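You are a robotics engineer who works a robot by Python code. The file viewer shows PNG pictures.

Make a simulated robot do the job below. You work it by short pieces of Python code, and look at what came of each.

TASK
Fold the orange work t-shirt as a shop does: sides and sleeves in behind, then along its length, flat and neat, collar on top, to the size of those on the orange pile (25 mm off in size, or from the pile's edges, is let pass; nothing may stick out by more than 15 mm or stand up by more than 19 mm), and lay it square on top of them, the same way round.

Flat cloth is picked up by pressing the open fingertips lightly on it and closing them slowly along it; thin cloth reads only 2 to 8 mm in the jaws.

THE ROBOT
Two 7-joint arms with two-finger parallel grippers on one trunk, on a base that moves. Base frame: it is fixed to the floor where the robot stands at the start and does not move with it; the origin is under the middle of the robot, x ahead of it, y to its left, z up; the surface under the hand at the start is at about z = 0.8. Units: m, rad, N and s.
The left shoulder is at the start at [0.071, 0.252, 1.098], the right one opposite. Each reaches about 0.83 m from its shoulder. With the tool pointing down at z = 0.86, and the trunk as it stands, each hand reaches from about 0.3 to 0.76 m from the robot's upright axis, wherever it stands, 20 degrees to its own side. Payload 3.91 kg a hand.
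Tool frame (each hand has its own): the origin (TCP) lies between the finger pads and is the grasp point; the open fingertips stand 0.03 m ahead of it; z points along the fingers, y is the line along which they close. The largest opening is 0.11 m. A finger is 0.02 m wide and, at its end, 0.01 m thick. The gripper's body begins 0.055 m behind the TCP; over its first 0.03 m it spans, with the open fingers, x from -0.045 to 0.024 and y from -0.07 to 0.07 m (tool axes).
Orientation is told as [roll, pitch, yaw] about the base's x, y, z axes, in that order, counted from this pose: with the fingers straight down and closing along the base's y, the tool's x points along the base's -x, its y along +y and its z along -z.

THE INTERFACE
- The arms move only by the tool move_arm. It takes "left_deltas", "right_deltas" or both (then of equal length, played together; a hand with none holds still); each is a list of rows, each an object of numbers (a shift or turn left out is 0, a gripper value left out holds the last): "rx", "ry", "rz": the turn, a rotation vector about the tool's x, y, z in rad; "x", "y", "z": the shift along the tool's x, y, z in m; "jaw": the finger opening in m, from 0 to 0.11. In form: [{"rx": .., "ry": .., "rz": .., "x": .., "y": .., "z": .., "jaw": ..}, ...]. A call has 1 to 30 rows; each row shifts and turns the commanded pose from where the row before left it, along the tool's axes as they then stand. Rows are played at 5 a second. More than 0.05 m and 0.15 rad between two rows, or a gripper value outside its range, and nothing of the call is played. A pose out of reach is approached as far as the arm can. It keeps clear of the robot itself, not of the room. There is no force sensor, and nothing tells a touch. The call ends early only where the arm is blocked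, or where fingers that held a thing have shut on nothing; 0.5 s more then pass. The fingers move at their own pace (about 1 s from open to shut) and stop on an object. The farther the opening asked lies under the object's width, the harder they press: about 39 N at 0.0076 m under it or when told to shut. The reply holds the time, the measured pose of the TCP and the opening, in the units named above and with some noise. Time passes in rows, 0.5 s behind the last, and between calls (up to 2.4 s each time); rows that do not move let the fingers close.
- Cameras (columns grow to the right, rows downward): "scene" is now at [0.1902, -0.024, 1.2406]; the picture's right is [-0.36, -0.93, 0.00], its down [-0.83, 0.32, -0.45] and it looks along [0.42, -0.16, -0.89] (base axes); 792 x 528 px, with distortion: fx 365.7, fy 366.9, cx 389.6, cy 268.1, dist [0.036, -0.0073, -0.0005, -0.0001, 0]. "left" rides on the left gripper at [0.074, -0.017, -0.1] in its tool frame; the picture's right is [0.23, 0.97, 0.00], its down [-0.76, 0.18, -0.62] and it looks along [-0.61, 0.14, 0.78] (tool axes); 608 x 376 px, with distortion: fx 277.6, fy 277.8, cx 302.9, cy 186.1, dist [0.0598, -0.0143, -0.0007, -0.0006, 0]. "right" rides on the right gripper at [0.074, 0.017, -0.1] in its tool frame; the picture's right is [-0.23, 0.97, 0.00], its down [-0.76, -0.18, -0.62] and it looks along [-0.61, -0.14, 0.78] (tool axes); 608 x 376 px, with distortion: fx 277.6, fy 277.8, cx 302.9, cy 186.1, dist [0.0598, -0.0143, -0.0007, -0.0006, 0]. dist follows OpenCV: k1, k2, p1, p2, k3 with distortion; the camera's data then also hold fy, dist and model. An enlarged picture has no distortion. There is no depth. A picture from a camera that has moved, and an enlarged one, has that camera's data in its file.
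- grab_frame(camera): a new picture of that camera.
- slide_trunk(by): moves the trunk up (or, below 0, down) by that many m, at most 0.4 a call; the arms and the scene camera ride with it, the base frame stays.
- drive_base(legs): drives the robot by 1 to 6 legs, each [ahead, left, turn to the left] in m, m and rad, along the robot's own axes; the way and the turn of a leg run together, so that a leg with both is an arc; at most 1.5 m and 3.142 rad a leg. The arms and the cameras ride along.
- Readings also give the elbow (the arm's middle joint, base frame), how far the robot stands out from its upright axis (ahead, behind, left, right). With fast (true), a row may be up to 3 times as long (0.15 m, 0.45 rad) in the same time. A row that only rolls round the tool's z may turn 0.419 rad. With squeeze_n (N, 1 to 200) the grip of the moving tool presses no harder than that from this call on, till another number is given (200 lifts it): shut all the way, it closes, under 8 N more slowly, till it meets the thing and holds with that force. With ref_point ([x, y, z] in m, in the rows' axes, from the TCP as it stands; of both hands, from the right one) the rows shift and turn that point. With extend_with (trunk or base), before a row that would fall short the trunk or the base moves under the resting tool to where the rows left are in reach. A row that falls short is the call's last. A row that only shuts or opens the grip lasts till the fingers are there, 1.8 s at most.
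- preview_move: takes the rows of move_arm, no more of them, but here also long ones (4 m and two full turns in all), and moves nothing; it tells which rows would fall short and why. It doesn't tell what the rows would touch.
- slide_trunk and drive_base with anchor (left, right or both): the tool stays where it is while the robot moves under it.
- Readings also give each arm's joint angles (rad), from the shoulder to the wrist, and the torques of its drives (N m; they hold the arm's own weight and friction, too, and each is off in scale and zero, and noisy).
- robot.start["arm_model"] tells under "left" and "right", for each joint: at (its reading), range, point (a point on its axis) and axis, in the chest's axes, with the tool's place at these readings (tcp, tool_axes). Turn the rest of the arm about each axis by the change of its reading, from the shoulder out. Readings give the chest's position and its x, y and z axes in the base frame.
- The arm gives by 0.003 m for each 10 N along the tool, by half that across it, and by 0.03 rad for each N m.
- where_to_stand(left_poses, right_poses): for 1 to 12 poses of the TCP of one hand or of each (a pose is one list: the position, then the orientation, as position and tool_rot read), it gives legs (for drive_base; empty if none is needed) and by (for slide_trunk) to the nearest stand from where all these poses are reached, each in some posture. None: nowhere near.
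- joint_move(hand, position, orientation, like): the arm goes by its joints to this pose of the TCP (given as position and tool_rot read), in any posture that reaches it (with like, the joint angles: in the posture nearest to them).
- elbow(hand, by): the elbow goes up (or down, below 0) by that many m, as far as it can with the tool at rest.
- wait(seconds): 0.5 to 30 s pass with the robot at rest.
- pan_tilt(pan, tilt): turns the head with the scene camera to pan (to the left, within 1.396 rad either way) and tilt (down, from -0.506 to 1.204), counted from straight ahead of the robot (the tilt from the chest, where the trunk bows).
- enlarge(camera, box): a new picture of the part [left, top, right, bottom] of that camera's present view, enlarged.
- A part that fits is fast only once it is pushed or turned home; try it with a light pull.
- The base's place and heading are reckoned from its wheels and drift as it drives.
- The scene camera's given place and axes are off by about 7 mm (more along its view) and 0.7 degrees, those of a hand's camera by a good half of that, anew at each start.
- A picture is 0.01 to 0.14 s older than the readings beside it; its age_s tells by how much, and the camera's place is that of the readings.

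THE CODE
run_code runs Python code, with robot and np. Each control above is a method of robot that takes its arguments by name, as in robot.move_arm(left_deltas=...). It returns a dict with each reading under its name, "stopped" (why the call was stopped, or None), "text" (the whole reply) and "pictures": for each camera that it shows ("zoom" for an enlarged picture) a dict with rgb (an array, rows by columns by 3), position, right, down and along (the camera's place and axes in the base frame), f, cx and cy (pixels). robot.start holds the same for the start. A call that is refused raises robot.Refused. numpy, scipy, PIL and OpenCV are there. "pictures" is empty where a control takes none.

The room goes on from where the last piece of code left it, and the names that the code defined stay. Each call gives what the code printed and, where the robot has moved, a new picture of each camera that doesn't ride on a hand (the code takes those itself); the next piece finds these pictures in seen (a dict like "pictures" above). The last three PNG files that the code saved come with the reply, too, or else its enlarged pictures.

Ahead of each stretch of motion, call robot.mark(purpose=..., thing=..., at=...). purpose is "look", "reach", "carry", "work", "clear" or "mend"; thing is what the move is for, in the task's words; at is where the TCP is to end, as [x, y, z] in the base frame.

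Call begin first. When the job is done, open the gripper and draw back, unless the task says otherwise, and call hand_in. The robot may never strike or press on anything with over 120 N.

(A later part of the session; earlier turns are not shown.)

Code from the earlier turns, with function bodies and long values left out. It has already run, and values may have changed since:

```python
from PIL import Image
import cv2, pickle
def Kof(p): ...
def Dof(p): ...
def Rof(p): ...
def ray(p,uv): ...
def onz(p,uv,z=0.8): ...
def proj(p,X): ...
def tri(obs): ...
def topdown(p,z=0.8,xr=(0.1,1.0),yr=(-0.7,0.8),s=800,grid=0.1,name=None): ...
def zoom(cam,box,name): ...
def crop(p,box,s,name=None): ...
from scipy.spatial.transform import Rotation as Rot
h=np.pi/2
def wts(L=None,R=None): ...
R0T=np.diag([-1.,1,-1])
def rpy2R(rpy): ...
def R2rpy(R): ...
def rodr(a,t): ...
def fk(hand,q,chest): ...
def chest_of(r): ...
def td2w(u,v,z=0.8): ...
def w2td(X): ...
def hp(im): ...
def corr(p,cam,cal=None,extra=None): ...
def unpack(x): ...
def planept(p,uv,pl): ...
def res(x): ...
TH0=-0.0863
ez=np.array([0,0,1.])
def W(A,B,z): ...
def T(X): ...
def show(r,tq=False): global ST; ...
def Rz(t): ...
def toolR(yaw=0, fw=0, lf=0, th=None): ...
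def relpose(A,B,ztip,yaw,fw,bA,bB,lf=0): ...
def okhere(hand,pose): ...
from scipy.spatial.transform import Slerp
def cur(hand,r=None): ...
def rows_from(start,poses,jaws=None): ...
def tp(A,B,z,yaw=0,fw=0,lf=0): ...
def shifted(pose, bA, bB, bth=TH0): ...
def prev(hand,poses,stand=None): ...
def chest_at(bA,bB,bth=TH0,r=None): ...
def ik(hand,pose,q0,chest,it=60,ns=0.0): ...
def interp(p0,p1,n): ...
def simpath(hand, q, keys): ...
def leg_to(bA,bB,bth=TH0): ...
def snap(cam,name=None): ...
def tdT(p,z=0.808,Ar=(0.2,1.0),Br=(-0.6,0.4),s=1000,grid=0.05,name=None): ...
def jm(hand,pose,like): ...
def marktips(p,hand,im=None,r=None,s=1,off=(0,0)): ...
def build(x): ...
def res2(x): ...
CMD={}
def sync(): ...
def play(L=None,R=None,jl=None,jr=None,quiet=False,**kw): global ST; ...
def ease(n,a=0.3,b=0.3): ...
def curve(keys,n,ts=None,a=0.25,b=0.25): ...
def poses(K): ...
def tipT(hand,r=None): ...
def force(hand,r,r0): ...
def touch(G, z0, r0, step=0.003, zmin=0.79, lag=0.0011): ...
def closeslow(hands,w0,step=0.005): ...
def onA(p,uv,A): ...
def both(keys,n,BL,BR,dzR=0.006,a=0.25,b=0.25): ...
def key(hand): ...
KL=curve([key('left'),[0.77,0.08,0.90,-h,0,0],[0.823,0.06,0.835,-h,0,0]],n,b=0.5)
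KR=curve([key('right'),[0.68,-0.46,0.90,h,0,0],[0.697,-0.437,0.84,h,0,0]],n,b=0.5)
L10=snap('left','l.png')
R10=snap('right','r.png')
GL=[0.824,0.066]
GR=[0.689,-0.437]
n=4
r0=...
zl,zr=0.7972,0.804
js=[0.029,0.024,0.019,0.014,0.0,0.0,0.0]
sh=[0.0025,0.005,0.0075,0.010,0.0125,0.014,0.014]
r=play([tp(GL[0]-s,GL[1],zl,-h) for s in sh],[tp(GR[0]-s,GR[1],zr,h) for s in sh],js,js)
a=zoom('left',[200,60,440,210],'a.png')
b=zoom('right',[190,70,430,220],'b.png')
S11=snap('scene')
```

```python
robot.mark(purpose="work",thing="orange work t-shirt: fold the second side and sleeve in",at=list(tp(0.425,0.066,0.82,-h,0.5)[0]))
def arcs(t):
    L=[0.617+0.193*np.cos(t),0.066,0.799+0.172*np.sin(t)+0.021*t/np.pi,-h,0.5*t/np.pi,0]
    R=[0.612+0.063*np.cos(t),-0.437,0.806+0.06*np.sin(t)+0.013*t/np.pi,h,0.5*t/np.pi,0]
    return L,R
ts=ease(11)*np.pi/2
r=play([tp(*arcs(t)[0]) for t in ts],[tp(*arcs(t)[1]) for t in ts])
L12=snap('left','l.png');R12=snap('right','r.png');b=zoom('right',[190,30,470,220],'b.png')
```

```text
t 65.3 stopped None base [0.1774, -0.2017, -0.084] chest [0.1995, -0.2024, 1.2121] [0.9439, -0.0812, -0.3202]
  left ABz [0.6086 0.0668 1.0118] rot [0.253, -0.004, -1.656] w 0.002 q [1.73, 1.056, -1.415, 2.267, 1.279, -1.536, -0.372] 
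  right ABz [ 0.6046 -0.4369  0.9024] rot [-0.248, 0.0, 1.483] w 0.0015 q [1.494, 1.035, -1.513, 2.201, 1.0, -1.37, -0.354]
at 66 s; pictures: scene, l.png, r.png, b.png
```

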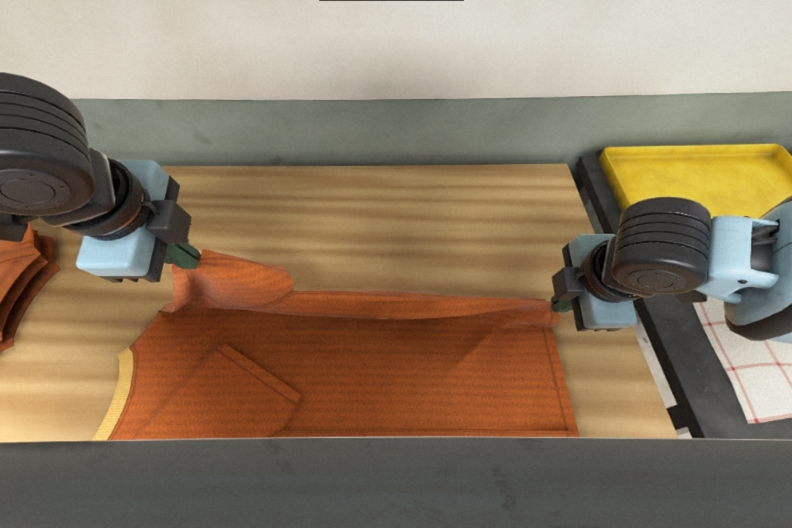

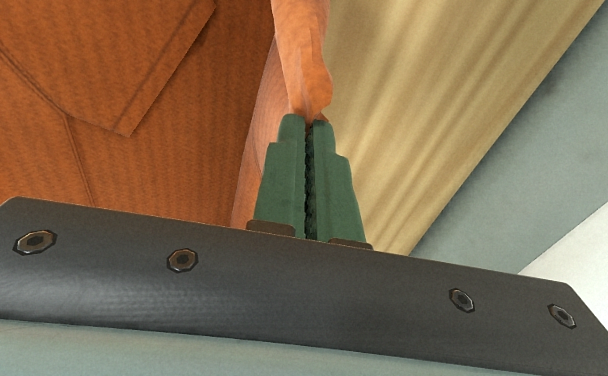

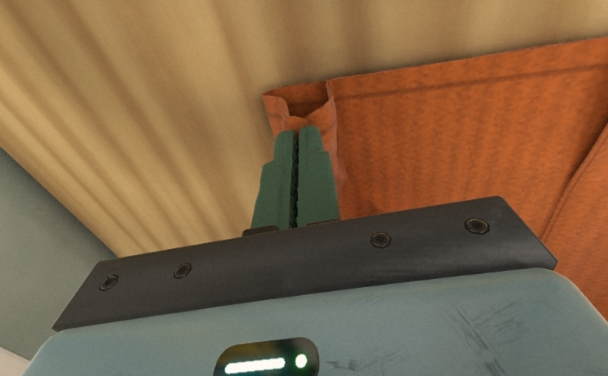

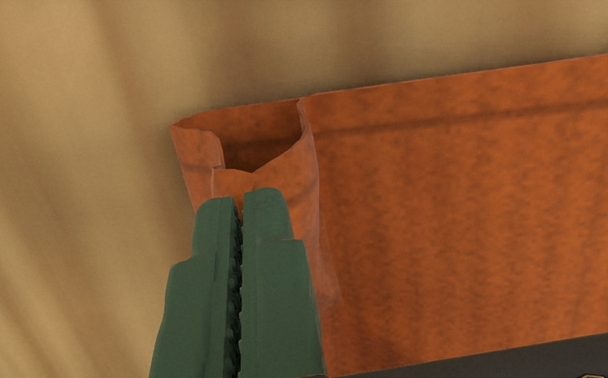

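```python
r=robot.drive_base(legs=[leg_to(0.03,-0.19)],anchor='both');show(r);sync()
n=11
KL=curve([key('left'),[0.53,0.066,0.962,-h,0.33],[0.46,0.066,0.905,-h,0.42],[0.425,0.066,0.835,-h,0.5]],n,b=0.4)
KR=curve([key('right'),[0.57,-0.437,0.872,h,0.33],[0.535,-0.437,0.853,h,0.42],[0.513,-0.437,0.828,h,0.5]],n,b=0.4)
print(prev('left',poses(KL)),prev('right',poses(KR)))
r=play(poses(KL),poses(KR))
S13=snap('scene');L13=snap('left','l.png');R13=snap('right','r.png')
tdT(corr(S13,'scene'),z=0.81,Ar=(0.28,0.75),Br=(-0.5,0.3),s=1400,name='a.png')
```

```text
t 69.9 stopped None base [0.0121, -0.189, -0.083] chest [0.0348, -0.1923, 1.2117] [0.9432, -0.0829, -0.3217]
  left ABz [0.6081 0.0671 1.0113] rot [0.25, -0.004, -1.66] w 0.002 q [1.768, 0.763, -1.412, 1.593, 1.299, -1.47, -0.75] 
  right ABz [ 0.6039 -0.4366  0.9022] rot [-0.251, -0.003, 1.482] w 0.0015 q [1.581, 0.724, -1.457, 1.543, 1.15, -1.295, -0.717] 
every row is in reach every row is in reach
t 72.7 stopped None base [0.012, -0.189, -0.083] chest [0.0348, -0.1923, 1.2119] [0.9433, -0.0829, -0.3214]
  left ABz [0.4099 0.0663 0.8611] rot [0.497, 0.003, -1.655] w 0.002 q [1.325, 1.1, -1.623, 2.34, 0.478, -1.269, -0.127] 
  right ABz [ 0.4988 -0.4369  0.8544] rot [-0.503, 0.0, 1.487] w 0.0015 q [1.36, 0.956, -1.525, 2.049, 0.62, -1.183, -0.297]
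at 73 s; pictures: scene, l.png, r.png, a.png
```

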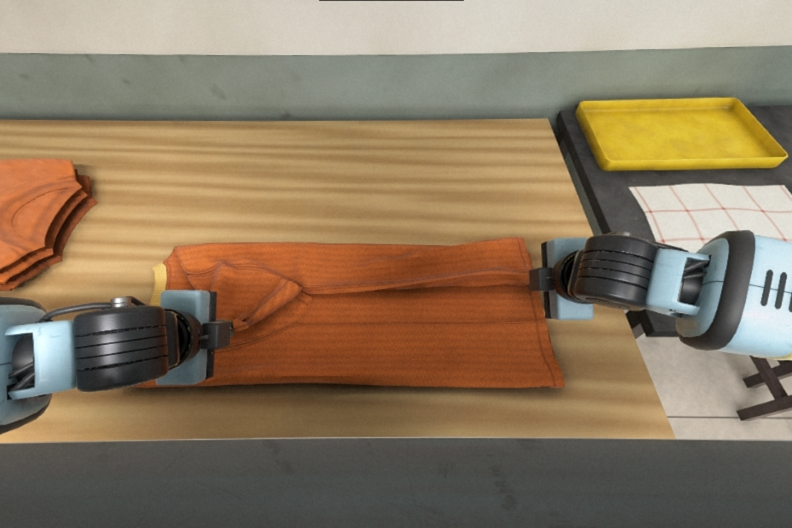

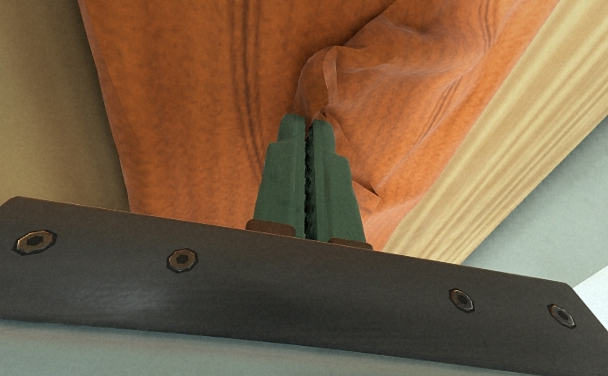

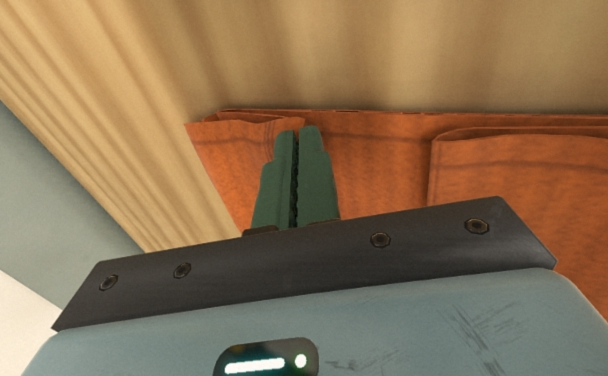

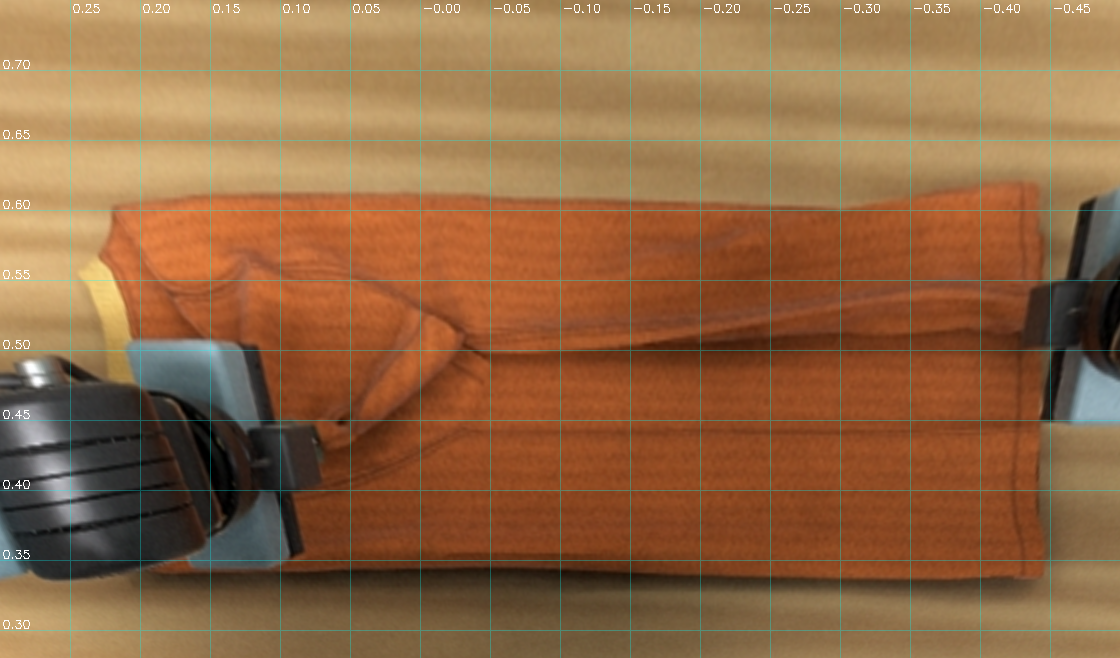

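```python
a=zoom('scene',[150,220,350,355],'a.png');b=zoom('left',[240,0,560,260],'b.png');c=zoom('right',[170,80,370,205],'c.png')
```

```text
at 73 s; pictures: a.png, b.png, c.png
```

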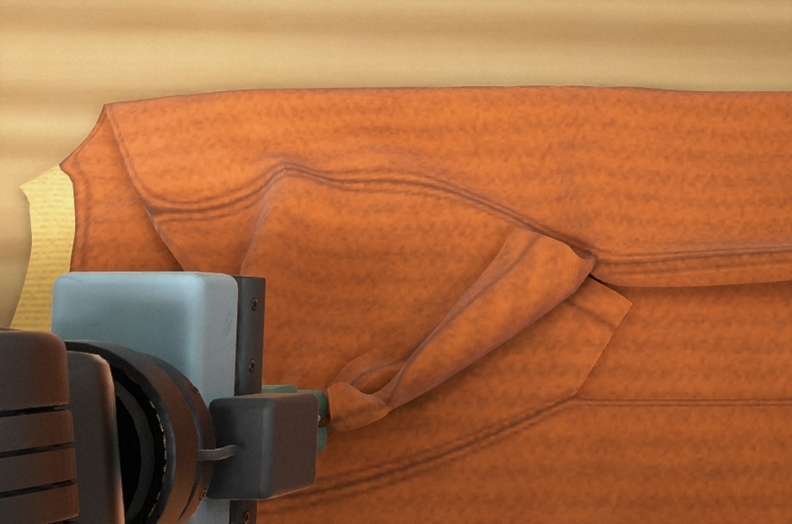

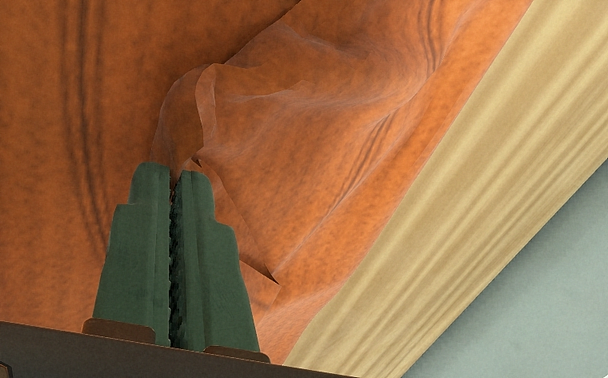

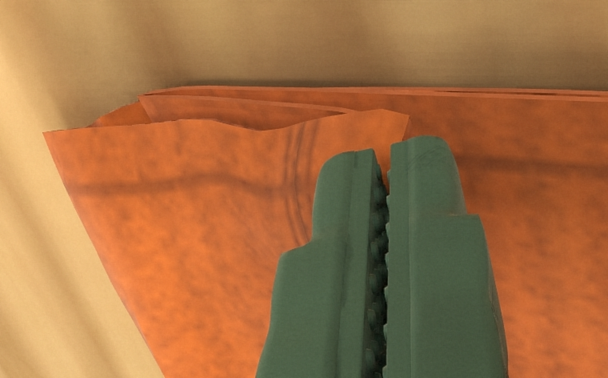

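```python
KL=curve([key('left'),[0.412,0.068,0.823,-h,0.55]],3,a=0)
KR=curve([key('right'),[0.505,-0.438,0.821,h,0.55]],3,a=0)
r=play(poses(KL),poses(KR),quiet=True)
robot.mark(purpose="clear",thing="orange work t-shirt, second side fold",at=list(tp(0.40,0.13,0.92,-h,0.1)[0]))
KL=np.vstack([[KL[-1]]*2,curve([KL[-1],[0.392,0.07,0.838,-h,0.48],[0.385,0.085,0.87,-h,0.3],[0.40,0.15,0.92,-h,0.1]],8,a=0.5)])
KR=np.vstack([[KR[-1]]*2,curve([KR[-1],[0.485,-0.442,0.836,h,0.48],[0.475,-0.455,0.87,h,0.3],[0.46,-0.49,0.92,h,0.1]],8,a=0.5)])
KL[:2,2]+=[0.0005,0.001];KR[:2,2]+=[0.0005,0.001]
print(prev('left',poses(KL)),prev('right',poses(KR)))
r=play(poses(KL),poses(KR),0.02,0.02)
S14=snap('scene');L14=snap('left','l.png');R14=snap('right','r.png')
tdT(corr(S14,'scene'),z=0.81,Ar=(0.28,0.7),Br=(-0.5,0.3),s=1400,name='a.png')
```

```text
every row is in reach every row is in reach
t 76.7 stopped None base [0.012, -0.189, -0.083] chest [0.0347, -0.1923, 1.2119] [0.9434, -0.0829, -0.3213]
  left ABz [0.3974 0.1507 0.9504] rot [0.101, -0.002, -1.66] w 0.02 q [1.602, 1.333, -1.478, 2.265, 1.311, -1.405, -0.623] 
  right ABz [ 0.4568 -0.4899  0.9493] rot [-0.098, 0.002, 1.485] w 0.0195 q [1.59, 1.103, -1.419, 2.075, 1.311, -1.475, -0.602]
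at 77 s; pictures: scene, l.png, r.png, a.png
```

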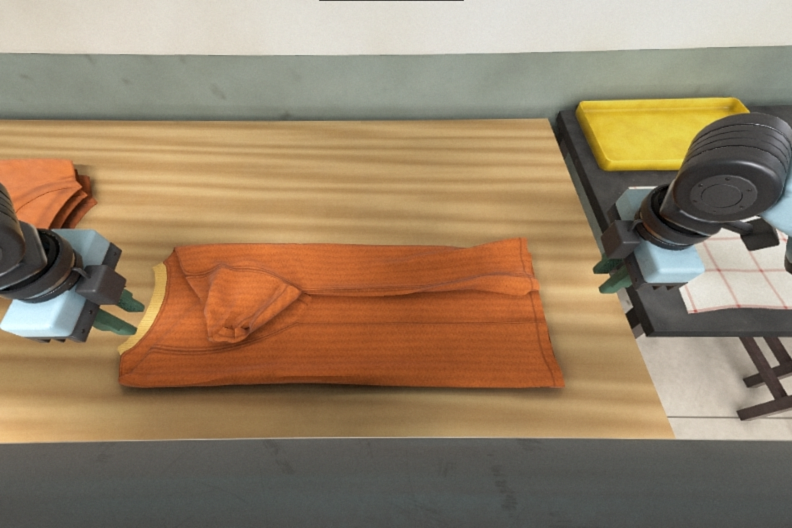

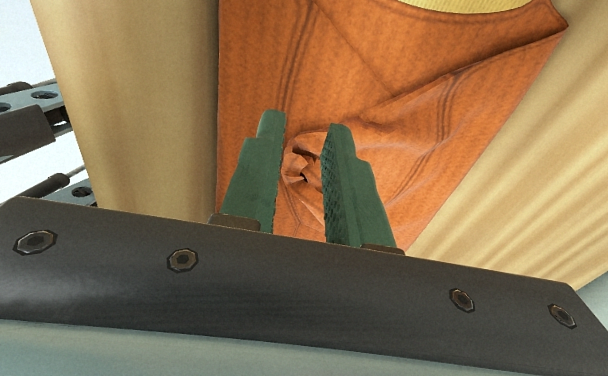

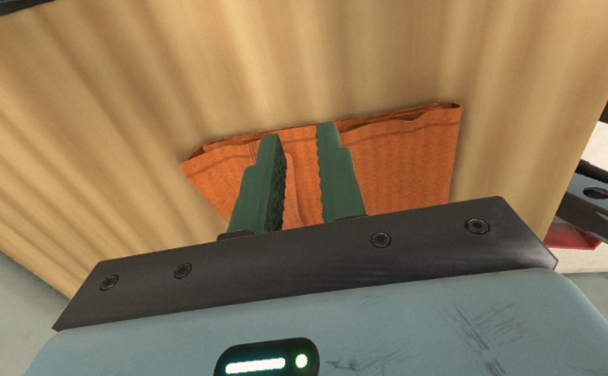

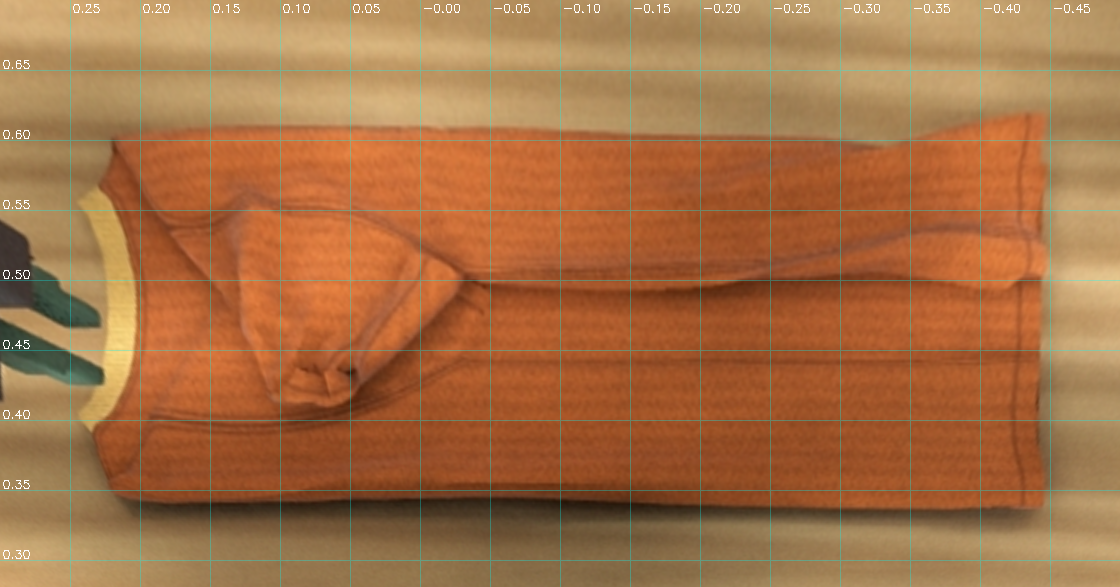

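```python
Zs=zoom('scene',[180,245,330,355],'a.png');Zl=zoom('left',[250,70,470,240],'b.png');c=zoom('scene',[420,220,570,330],'c.png')
```

```text
at 77 s; pictures: a.png, b.png, c.png
```

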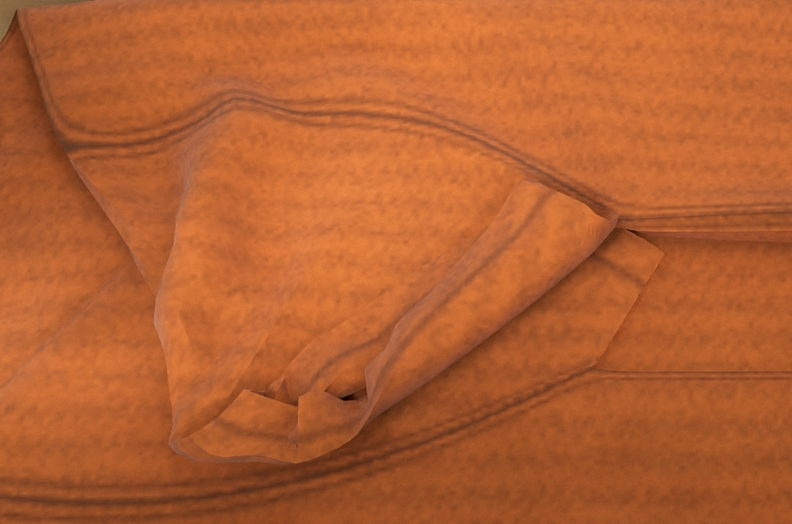

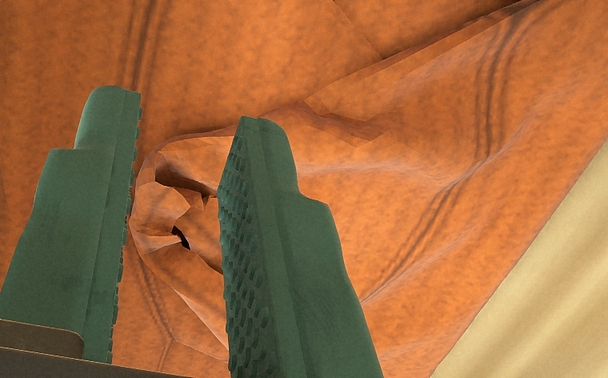

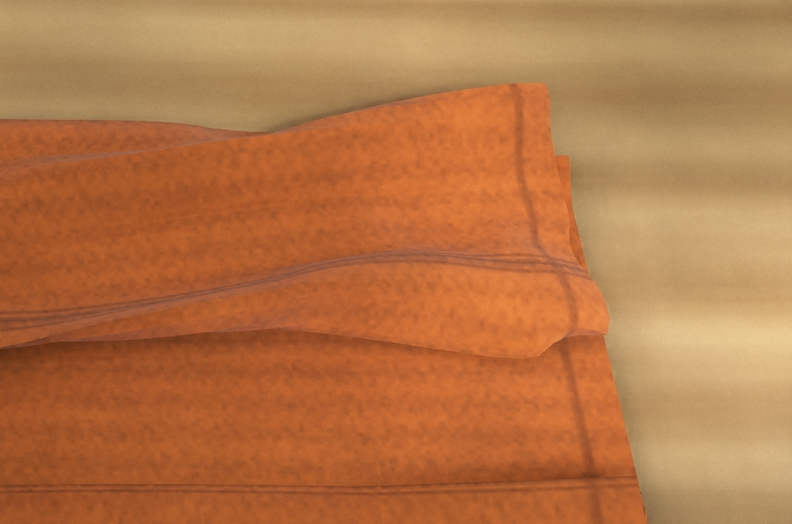

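```python
cs,cl=corr(Zs,'scene'),corr(Zl,'left')
for n,a,b in [('hole',(350,397),(181,238)),('kink',(237,100),(482,165)),('shoulder tip',(70,148),(512,22)),('curl left',(172,445),(150,155)),('ear corner',(525,180),(363,300)),('cuff pt',(299,395),(168,240)),('cuff pt2',(247,390),(190,207))]:
    X,e=tri([(cs,a),(cl,b)]);print(n,np.round(T(X),3),e)
def sweep(pa,pb,Ar,Br,zs,s=2000,win=7):
    best=None;cs_=[]
    for z in zs:
        ims=[cv2.cvtColor(tdT(p,z=z,Ar=Ar,Br=Br,s=s,grid=0),cv2.COLOR_RGB2GRAY).astype(np.float32) for p in(pa,pb)]
        f=[cv2.GaussianBlur(i,(0,0),1.5)-cv2.GaussianBlur(i,(0,0),6) for i in ims];g=lambda x:cv2.GaussianBlur(x,(0,0),win)
        cs_.append(g(f[0]*f[1])/np.sqrt(g(f[0]**2)*g(f[1]**2)+1e-3))
    cs_=np.array(cs_);return np.array(zs)[cs_.argmax(0)],cs_.max(0)
Hm,Cm=sweep(cs,cl,(0.38,0.62),(-0.03,0.22),np.arange(0.796,0.85,0.002))
col=cv2.applyColorMap(np.clip((Hm-0.796)/0.054*255,0,255).astype(np.uint8),cv2.COLORMAP_JET)[...,::-1].copy();col[Cm<0.55]=0
Image.fromarray(np.hstack([tdT(cs,z=0.82,Ar=(0.38,0.62),Br=(-0.03,0.22),s=2000,grid=0.02),col])).save('a.png')
```

```text
hole [0.433 0.047 0.818] [array([ 1.6, -7.7]), array([-5.2, -2.5])]
kink [0.548 0.111 0.827] [array([-0.8, -5. ]), array([-4.6, -1.5])]
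shoulder tip [0.527 0.168 0.826] [array([-0.4, -3.6]), array([-3.8, -1. ])]
curl left [0.409 0.095 0.832] [array([ 1.6, -4.8]), array([-3.7, -1.9])]
ear corner [0.538 0.01  0.802] [array([ -2.8, -28.1]), array([-18.9,  -7.7])]
cuff pt [0.424 0.057 0.834] [array([ 0.7, -3.2]), array([-2.2, -1.1])]
cuff pt2 [0.428 0.075 0.833] [array([ 1.7, -7.6]), array([-5.6, -2.7])]
at 77 s; pictures: a.png
```

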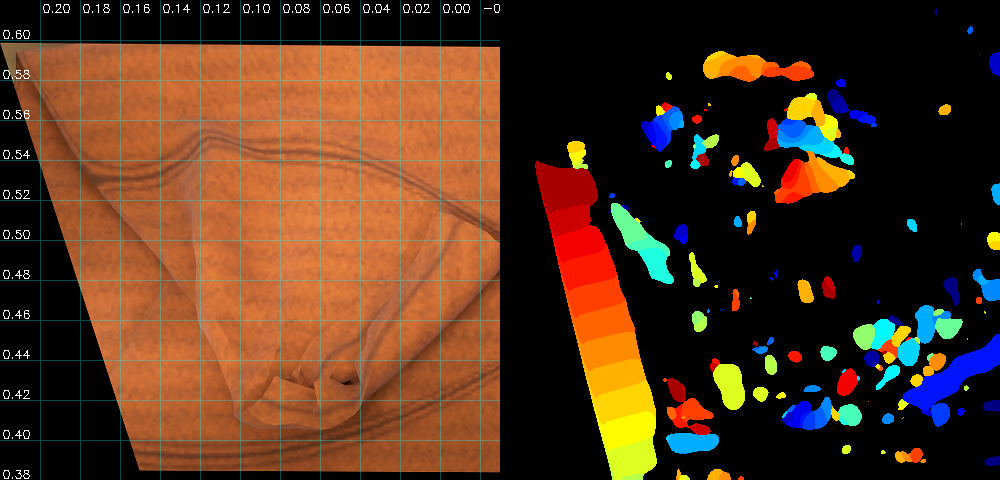

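```python
def fpose(A,B,z,yaw,tilt,w,side):
    # pad edge of one finger (side = +1 or -1 along the tool's y) at A,B,z; fingers lean toward the other finger by tilt
    R=toolR(yaw);R=R@Rot.from_rotvec([side*tilt,0,0]).as_matrix()
    return W(A,B,z)-R@np.array([0,side*w/2,0.03]),R
def fkey(hand,w,side):
    p,R=CMD[hand];return list(T(p+R@np.array([0,side*w/2,0.03])))
ps=fpose(0.5,0.05,0.81,-0.8,0.35,0.09,1);print(T(ps[1][:,2]),T(ps[1][:,1]))
robot.mark(purpose="mend",thing="orange work t-shirt, curled sleeve cuff",at=list(fpose(0.425,-0.035,0.82,-0.8,0.35,0.09,1)[0]))
d=np.array([-np.sin(0.8),-np.cos(0.8)]);c0=np.array([0.478,0.020])
start=fpose(*(c0-0.032*d),0.838,-0.8,0.35,0.09,1)
app=[]
sl=Slerp([0,1],Rot.from_matrix([CMD['left'][1],start[1]]))
for t in ease(8,0.3,0.2):
    p=CMD['left'][0]+(start[0]-CMD['left'][0])*t;p=p+ez*0.025*np.sin(np.pi*t);app.append((p,sl(t).as_matrix()))
stroke=[fpose(*(c0+s*d),z,-0.8,0.35,0.09,1) for s,z in [(-0.028,0.822),(-0.022,0.812),(-0.014,0.808),(-0.005,0.808),(0.005,0.808),(0.015,0.809),(0.025,0.810),(0.035,0.811),(0.045,0.812),(0.055,0.813),(0.065,0.815),(0.075,0.82),(0.084,0.832),(0.085,0.855),(0.07,0.88)]]
print(prev('left',app+stroke))
r=play(app+stroke,None,0.09)
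S15=snap('scene');L15=snap('left','l.png');Zs=zoom('scene',[170,235,370,375],'a.png')
```

```text
[-0.24597983 -0.2388992  -0.93937271] [ 0.67386474  0.65446727 -0.34289781]
every row is in reach
t 81.7 stopped None base [0.012, -0.189, -0.083] chest [0.0348, -0.1923, 1.2118] [0.9433, -0.0829, -0.3214]
  left ABz [ 0.4046 -0.0506  0.9234] rot [-0.353, 0.0, -0.885] w 0.09 q [1.55, 0.766, -1.47, 1.984, 1.613, -1.401, 0.38] 
  right ABz [ 0.4567 -0.49    0.9492] rot [-0.098, 0.002, 1.483] w 0.0195 q [1.59, 1.105, -1.419, 2.075, 1.309, -1.475, -0.6]
at 82 s; pictures: scene, l.png, a.png
```

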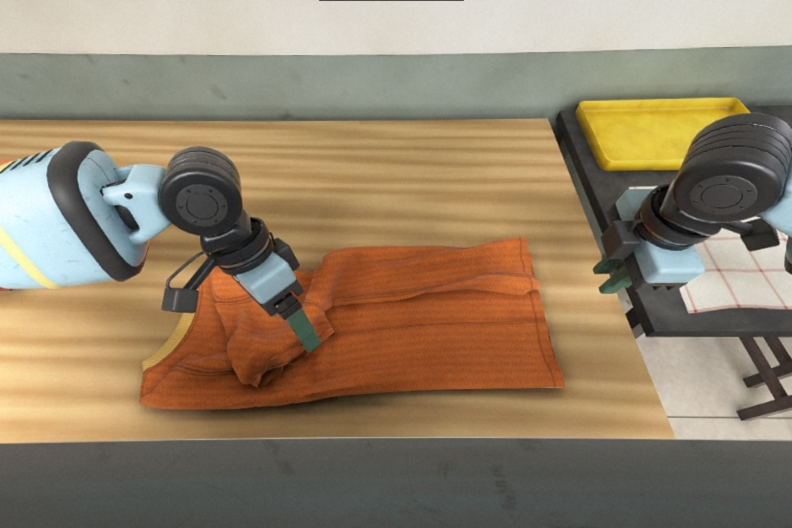

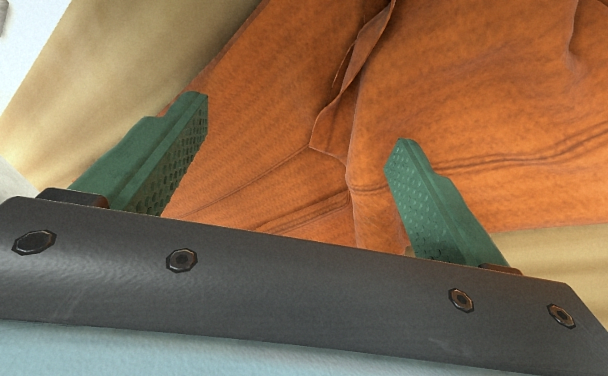

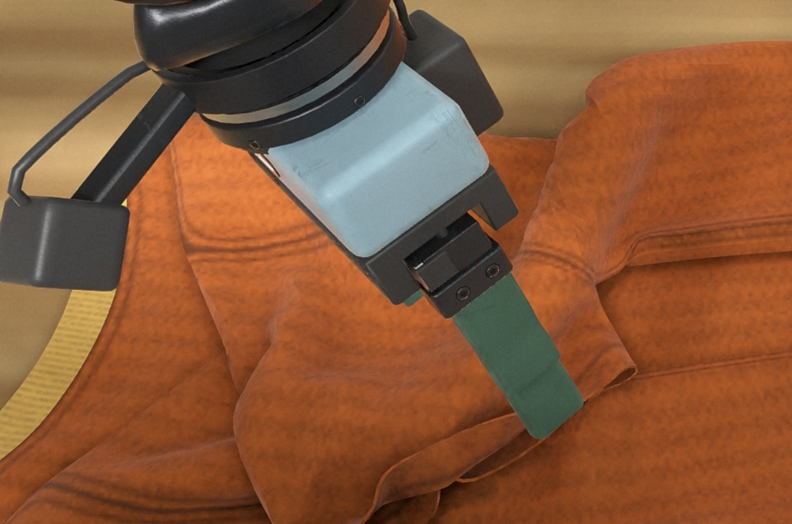

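```python
robot.mark(purpose="mend",thing="orange work t-shirt, slid collar end",at=list(tp(0.45,0.2,0.91,-h)[0]))
def glide(hand,goal,n,lift=0.0,a=0.3,b=0.3):
    p0,R0_=CMD[hand];sl=Slerp([0,1],Rot.from_matrix([R0_,goal[1]]))
    return [(p0+(goal[0]-p0)*t+ez*lift*np.sin(np.pi*t),sl(min(t,1)).as_matrix()) for t in ease(n,a,b)]
ps=glide('left',tp(0.46,0.19,0.93,-h),9,0.01)
print(prev('left',ps));r=play(ps,None,0.11)
S16=snap('scene');L16=snap('left','l.png');Zs=zoom('scene',[130,220,400,420],'b.png')
tdT(corr(S16,'scene'),z=0.81,Ar=(0.26,0.7),Br=(-0.5,0.3),s=1400,name='a.png')
```

```text
every row is in reach
t 84.2 stopped None base [0.012, -0.189, -0.083] chest [0.0352, -0.1923, 1.211] [0.9427, -0.0829, -0.3232]
  left ABz [0.4602 0.1904 0.9603] rot [0.0, -0.002, -1.653] w 0.11 q [1.642, 1.229, -1.429, 1.936, 1.457, -1.506, -0.862] 
  right ABz [ 0.4566 -0.49    0.9494] rot [-0.098, 0.002, 1.483] w 0.0195 q [1.593, 1.105, -1.417, 2.079, 1.311, -1.477, -0.6]
at 84 s; pictures: scene, l.png, b.png, a.png
```

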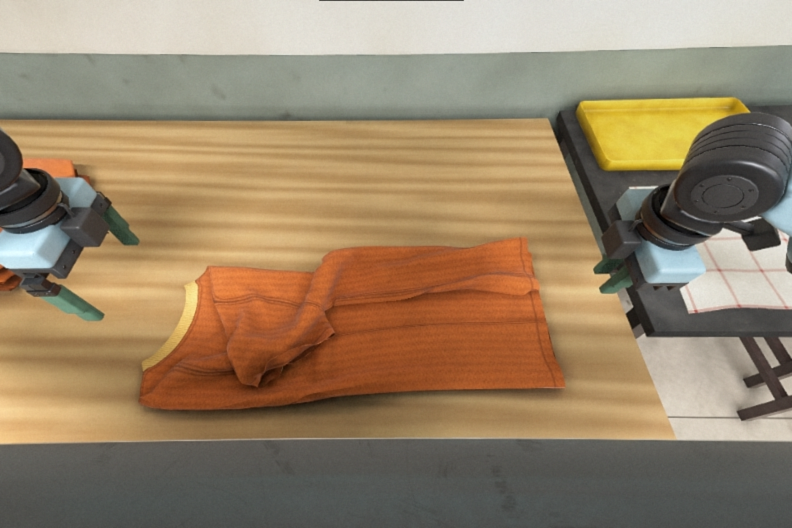

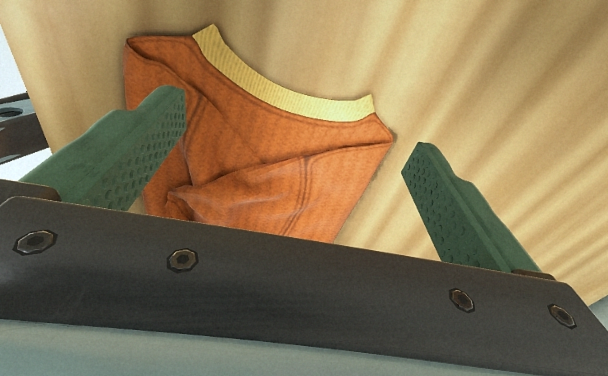

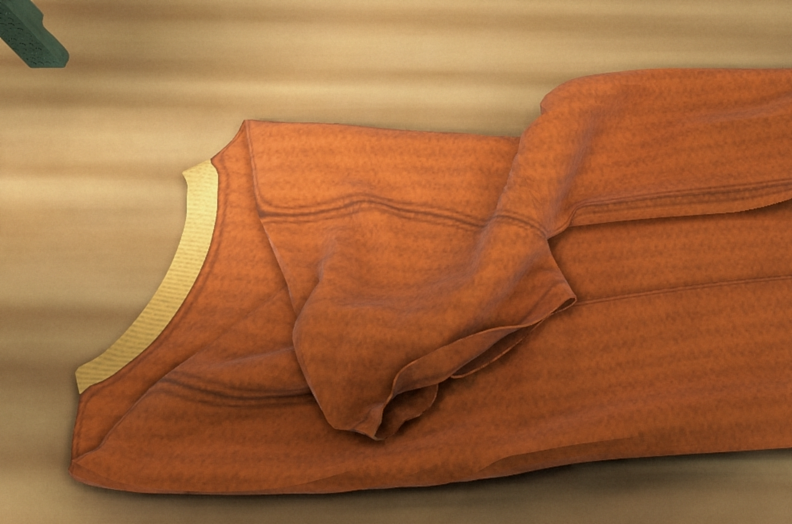

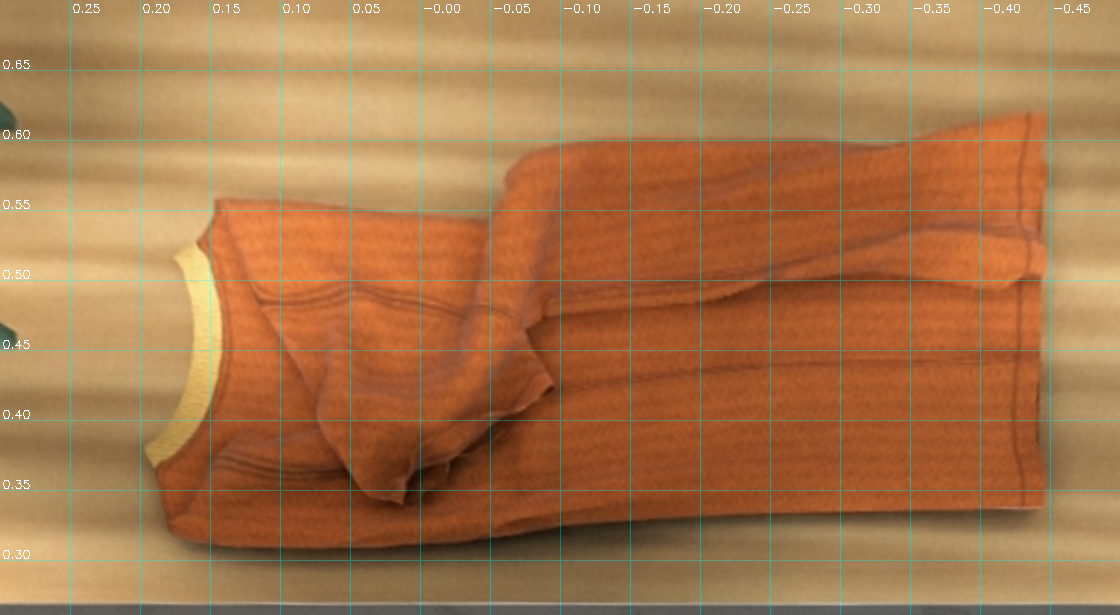

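```python
tdT(corr(L16,'left'),z=0.804,Ar=(0.28,0.6),Br=(0.0,0.25),s=2400,grid=0.02,name='a.png')
```

```text
at 84 s; pictures: a.png
```

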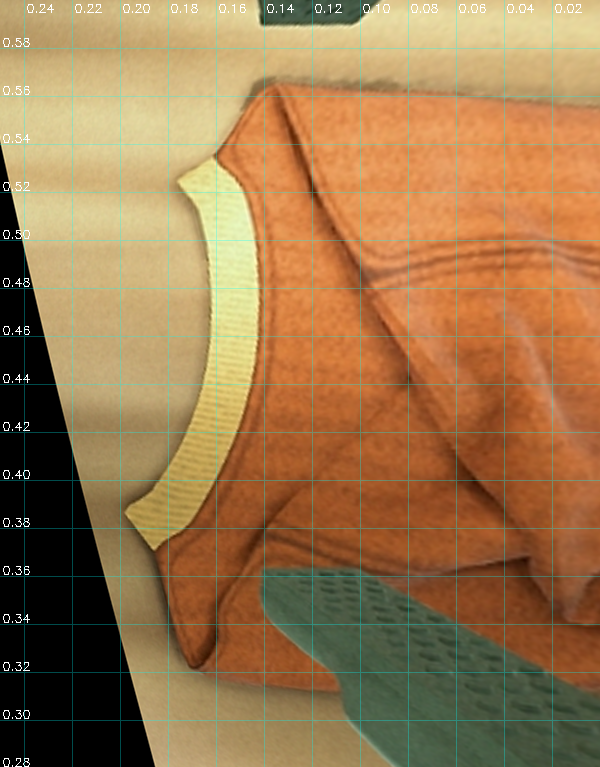

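```python
K=curve([key('left'),[0.455,0.154,0.84,-1.70,0,0],[0.455,0.153,0.803,-1.71,0,0]],8,b=0.6)
r0=play(poses(K),None,0.095,quiet=True)
K2=np.vstack([[[0.455,0.153,0.7975,-1.71,0,0]]*2,curve([[0.455,0.153,0.797,-1.71],[0.472,0.195,0.797,-1.63],[0.48,0.245,0.797,-h]],12)])
js=[0.095]*6+[0.099,0.099,0.103,0.103,0.107,0.107,0.11,0.11]
r=play(poses(K2),None,js);print(force('left',r,r0))
S17=snap('scene');L17=snap('left','l.png');Zs=zoom('scene',[110,220,380,420],'b.png')
tdT(corr(S17,'scene'),z=0.81,Ar=(0.26,0.7),Br=(-0.5,0.3),s=1400,name='a.png')
```

```text
t 89.5 stopped None base [0.012, -0.189, -0.083] chest [0.0349, -0.1928, 1.2106] [0.9425, -0.0826, -0.3238]
  left ABz [0.4804 0.2434 0.8312] rot [0.009, -0.005, -1.665] w 0.1095 q [1.461, 1.164, -1.548, 1.63, 1.367, -1.192, -1.075] 
  right ABz [ 0.4562 -0.4907  0.9494] rot [-0.099, 0.002, 1.484] w 0.0195 q [1.595, 1.105, -1.415, 2.079, 1.311, -1.478, -0.6] 
[ 0.21733617 -4.30912111  7.41144515]
at 89 s; pictures: scene, l.png, b.png, a.png
```

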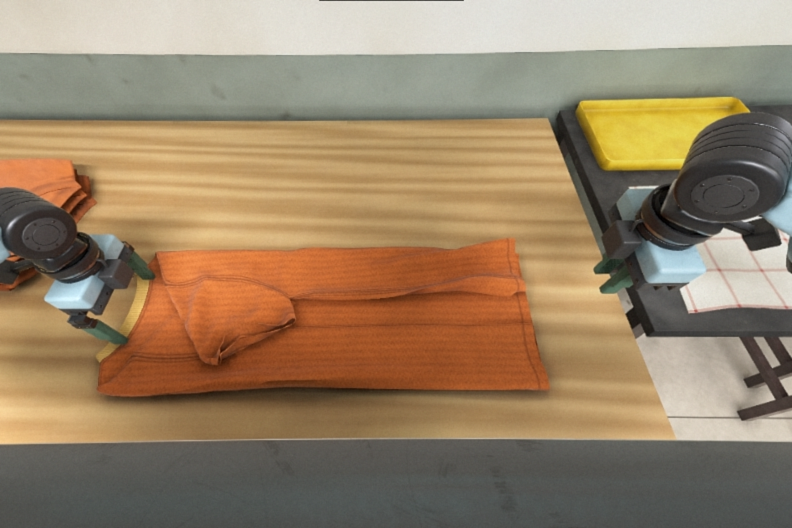

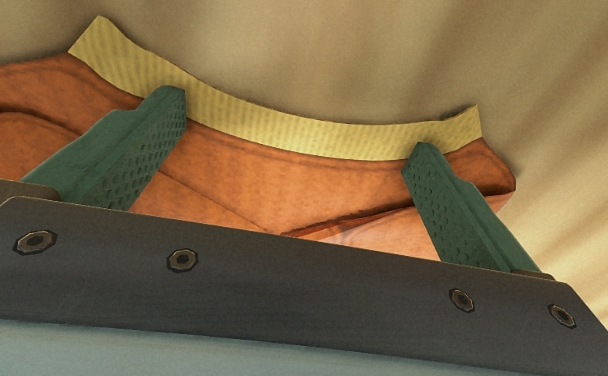

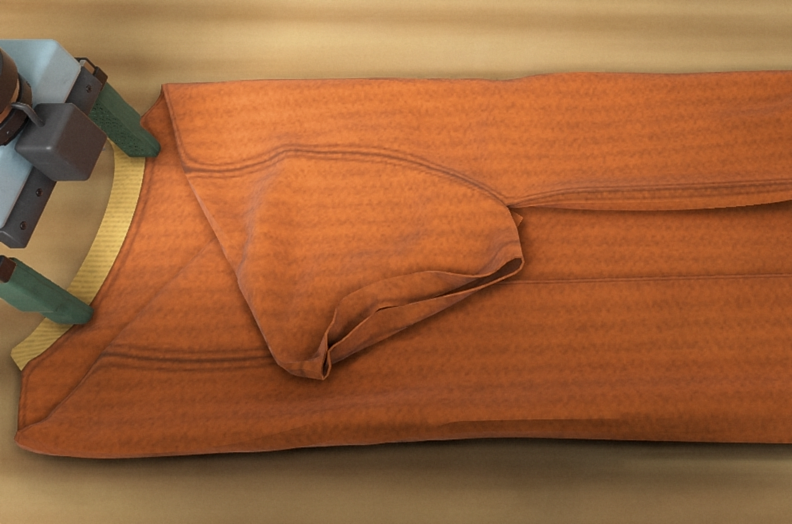

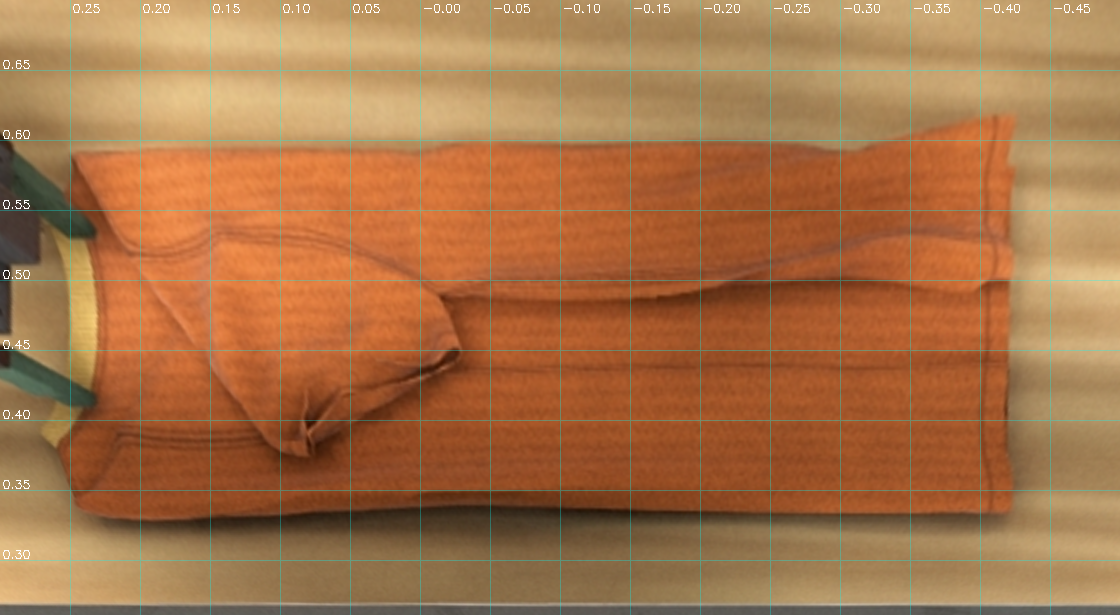

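```python
def plist(ps): return [float(v) for v in list(ps[0])+list(R2rpy(ps[1]))]
def stand_for(L=None,R=None):
    kw={}
    if L:kw['left_poses']=[plist(p) for p in L]
    if R:kw['right_poses']=[plist(p) for p in R]
    r=robot.where_to_stand(**kw)
    if r['legs'] is None:return None
    x,y,t=ST['robot x, y, heading'];p=np.array([x,y,0.])
    for a,b,c in r['legs']:
        if abs(c)<1e-6:d=np.array([a,b,0])
        else:d=np.r_[np.array([[np.sin(c),-(1-np.cos(c))],[1-np.cos(c),np.sin(c)]])@[a,b]/c,0]
        p=p+Rz(t)@d;t+=c
    return np.round(T(p)[:2],3).tolist(),round(t-TH0,2),r['by'],len(r['legs'])
for B in (0.3,0.45,0.6,0.74):
    for lf in(0,-0.6):
        print(B,lf,'Lfar',stand_for([tp(0.75,B,0.88,0,0,lf)],[tp(0.55,B,0.88,0,0,lf)]),'Rfar',stand_for([tp(0.55,B,0.88,0,0,lf)],[tp(0.75,B,0.88,0,0,lf)]))
print(T(tp(0.5,0,0.9,0,0,-0.6)[1][:,2]))
for B in (0.4,0.6,0.8,1.0,1.2):print(B,stand_for(None,[tp(0.8,B-0.25,0.88)]))
```

```text
0.3 0 Lfar ([0.177, 0.188], 0.0, -0.1, 1) Rfar ([0.177, 0.338], 0.27, 0.0, 2)
0.3 -0.6 Lfar ([0.177, 0.263], 0.0, -0.1, 1) Rfar ([0.177, 0.338], 0.53, 0.0, 2)
0.45 0 Lfar ([0.177, 0.338], 0.0, -0.1, 1) Rfar ([0.176, 0.488], 0.27, 0.0, 2)
0.45 -0.6 Lfar ([0.176, 0.413], 0.0, -0.1, 1) Rfar ([0.176, 0.488], 0.53, 0.0, 2)
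0.6 0 Lfar ([0.176, 0.488], 0.0, -0.1, 1) Rfar ([0.176, 0.488], 0.53, 0.0, 2)
0.6 -0.6 Lfar None Rfar None
0.74 0 Lfar ([0.176, 0.488], 0.27, 0.0, 2) Rfar None
0.74 -0.6 Lfar None Rfar None
[-3.04883935e-18 -5.64642473e-01 -8.25335615e-01]
0.4 ([0.177, 0.188], 0.53, 0.0, 2)
0.6 ([0.177, 0.338], 0.53, 0.0, 2)
0.8 ([0.176, 0.488], 0.53, 0.0, 2)
1.0 None
1.2 None
at 89 s; pictures: scene
```

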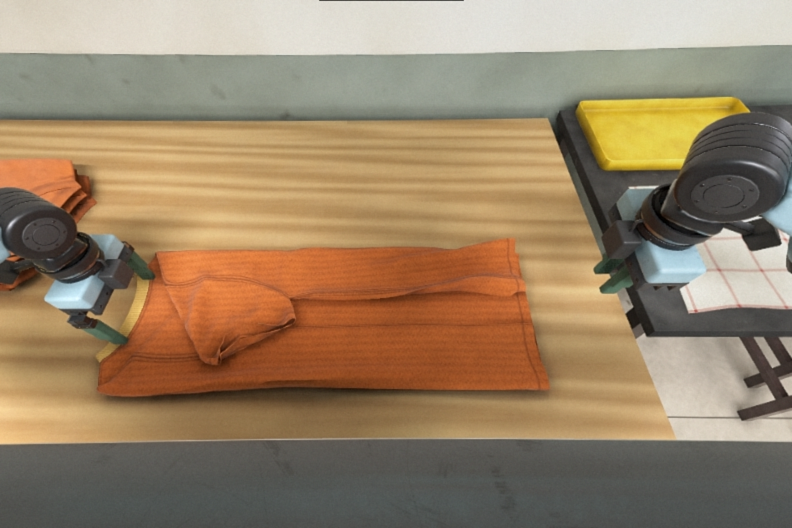

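```python
def evalpath(hand,keys,q=None):
    q=np.array(ST[hand+'_joint angles'] if q is None else q,float);ch=chest_at(0,0,0);out=[];rel=[]
    for (p,R),(bA,bB,*bt) in keys:
        M=Rz(TH0+(bt[0] if bt else 0)).T;rel.append((M@(p-W(bA,bB,0)),M@R))
    pr=fk(hand,q,ch)[:2]
    for b in rel:
        we=0;wm=9
        for ps in interp(pr,b,6):
            q,err,mg,pts=ik(hand,ps,q,ch,it=6,ns=0.03);we=max(we,err)
            if mg.min()<wm:wm=mg.min();jj=mg.argmin()+1
        out.append(f'e{we*1000:.0f}/j{jj}:{wm:.2f}');pr=b
    return out,q
pi=np.pi
s0=(0.03,-0.19);s1=(0.03,0.17);s2=(0.03,-0.03)
for hand,A,yaw,fwe in(('left',0.375,0,0),('right',0.555,pi,0.2)):
    keys=[(tp(A,-0.385,0.88,yaw),s0),(tp(A,-0.385,0.805,yaw),s0),(tp(A,-0.26,1.05,yaw,0,-0.1),s0),(tp(A,0.10,1.05,yaw,0,-0.1),s1),(tp(A,0.186,0.83,yaw,fwe,-0.5),s1),(tp(A,0.2,0.95,yaw,fwe,0),s1),(tp(A,0.0,0.95,yaw,0,0),s2),(tp(A,-0.08,0.81,yaw,0,0.87),s2),(tp(A,0.15,1.2,yaw,0,0.0),s2)]
    o,q=evalpath(hand,keys);print(hand,o,np.round(q,2))
    for s3 in[(0.176,0.48,0.53),(0.176,0.48,0.75),(0.176,0.48,0.95),(0.15,0.48,0.85)]:
      for fw in (0,0.25):
        A2=A+0.185
        k2=[(tp(A2,0.42,1.22,yaw,fw,-0.2),s3),(tp(A2,0.6,1.05,yaw,fw,-0.4),s3),(tp(A2,0.74,0.885,yaw,fw,-0.5),s3),(tp(A2,0.775,0.93,yaw,fw,-0.2),s3)]
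        o,q2=evalpath(hand,k2,q);print('   ',s3,fw,o,np.round(q2,2))
```

```text
left ['e0/j2:0.07', 'e0/j2:0.06', 'e0/j2:0.15', 'e0/j6:0.28', 'e0/j4:0.39', 'e0/j4:0.38', 'e0/j4:0.43', 'e79/j2:0.00', 'e0/j6:0.04'] [ 2.31  0.78 -1.31  2.08  2.11 -1.88  1.43]
    (0.176, 0.48, 0.53) 0 ['e12/j2:0.00', 'e0/j2:0.10', 'e0/j2:0.66', 'e0/j6:0.61'] [ 1.78  0.45 -1.58  1.61  1.62 -1.4   0.61]
    (0.176, 0.48, 0.53) 0.25 ['e0/j2:0.08', 'e0/j2:0.19', 'e0/j4:0.60', 'e0/j4:0.67'] [ 1.76  0.59 -1.59  1.84  1.41 -1.19  0.77]
    (0.176, 0.48, 0.75) 0 ['e134/j2:0.00', 'e74/j2:0.00', 'e0/j2:0.38', 'e0/j2:0.53'] [ 1.81  0.13 -1.63  1.33  1.69 -1.4   0.44]
    (0.176, 0.48, 0.75) 0.25 ['e65/j2:0.00', 'e3/j2:0.00', 'e0/j2:0.50', 'e0/j2:0.68'] [ 1.79  0.28 -1.62  1.6   1.49 -1.17  0.6 ]
    (0.176, 0.48, 0.95) 0 ['e212/j2:0.00', 'e168/j2:0.00', 'e0/j2:0.11', 'e0/j2:0.21'] [ 1.82 -0.18 -1.66  1.03  1.74 -1.42  0.24]
    (0.176, 0.48, 0.95) 0.25 ['e145/j2:0.00', 'e96/j2:0.00', 'e0/j2:0.27', 'e0/j2:0.41'] [ 1.81  0.01 -1.66  1.36  1.59 -1.16  0.42]
    (0.15, 0.48, 0.85) 0 ['e218/j2:0.00', 'e169/j2:0.00', 'e0/j2:0.17', 'e0/j2:0.28'] [ 1.82 -0.12 -1.63  1.01  1.72 -1.43  0.26]
    (0.15, 0.48, 0.85) 0.25 ['e142/j2:0.00', 'e88/j2:0.00', 'e0/j2:0.32', 'e0/j2:0.47'] [ 1.8   0.07 -1.63  1.35  1.56 -1.17  0.45]
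right ['e0/j4:0.50', 'e0/j6:0.57', 'e0/j6:0.25', 'e0/j6:0.26', 'e0/j2:0.11', 'e0/j2:0.19', 'e0/j2:0.44', 'e0/j7:0.22', 'e173/j2:0.00'] [ 2.31 -0.4  -1.43  0.08  1.72 -1.86 -2.36]
    (0.176, 0.48, 0.53) 0 ['e508/j2:0.00', 'e559/j2:0.00', 'e260/j2:0.00', 'e54/j2:0.00'] [ 1.81 -0.39 -1.6   0.03  1.44 -1.64 -2.19]
    (0.176, 0.48, 0.53) 0.25 ['e534/j2:0.00', 'e561/j2:0.00', 'e289/j2:0.00', 'e38/j2:0.04'] [ 1.8  -0.31 -1.65  0.34  1.28 -1.55 -1.97]
    (0.176, 0.48, 0.75) 0 ['e706/j2:0.00', 'e744/j2:0.00', 'e381/j2:0.00', 'e276/j4:0.00'] [ 1.79 -0.4  -1.58  0.03  1.42 -1.57 -2.75]
    (0.176, 0.48, 0.75) 0.25 ['e717/j2:0.00', 'e741/j2:0.00', 'e473/j2:0.00', 'e417/j2:0.00'] [ 1.72 -0.4  -1.58  0.03  1.52 -1.33 -3.  ]
    (0.176, 0.48, 0.95) 0 ['e853/j2:0.00', 'e873/j2:0.00', 'e574/j2:0.00', 'e559/j2:0.00'] [ 1.71 -0.4  -1.62  0.03  1.5  -1.6  -3.  ]
    (0.176, 0.48, 0.95) 0.25 ['e858/j2:0.00', 'e870/j2:0.00', 'e640/j2:0.00', 'e615/j2:0.00'] [ 1.78 -0.4  -1.74  0.03  1.38 -1.53 -3.  ]
    (0.15, 0.48, 0.85) 0 ['e784/j2:0.00', 'e814/j2:0.00', 'e481/j2:0.00', 'e417/j2:0.00'] [ 1.71 -0.4  -1.62  0.03  1.47 -1.54 -3.  ]
    (0.15, 0.48, 0.85) 0.25 ['e792/j2:0.00', 'e810/j2:0.00', 'e574/j2:0.00', 'e516/j2:0.00'] [ 1.72 -0.4  -1.62  0.03  1.5  -1.38 -3.  ]
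at 89 s; pictures: none, as the robot has not moved
```

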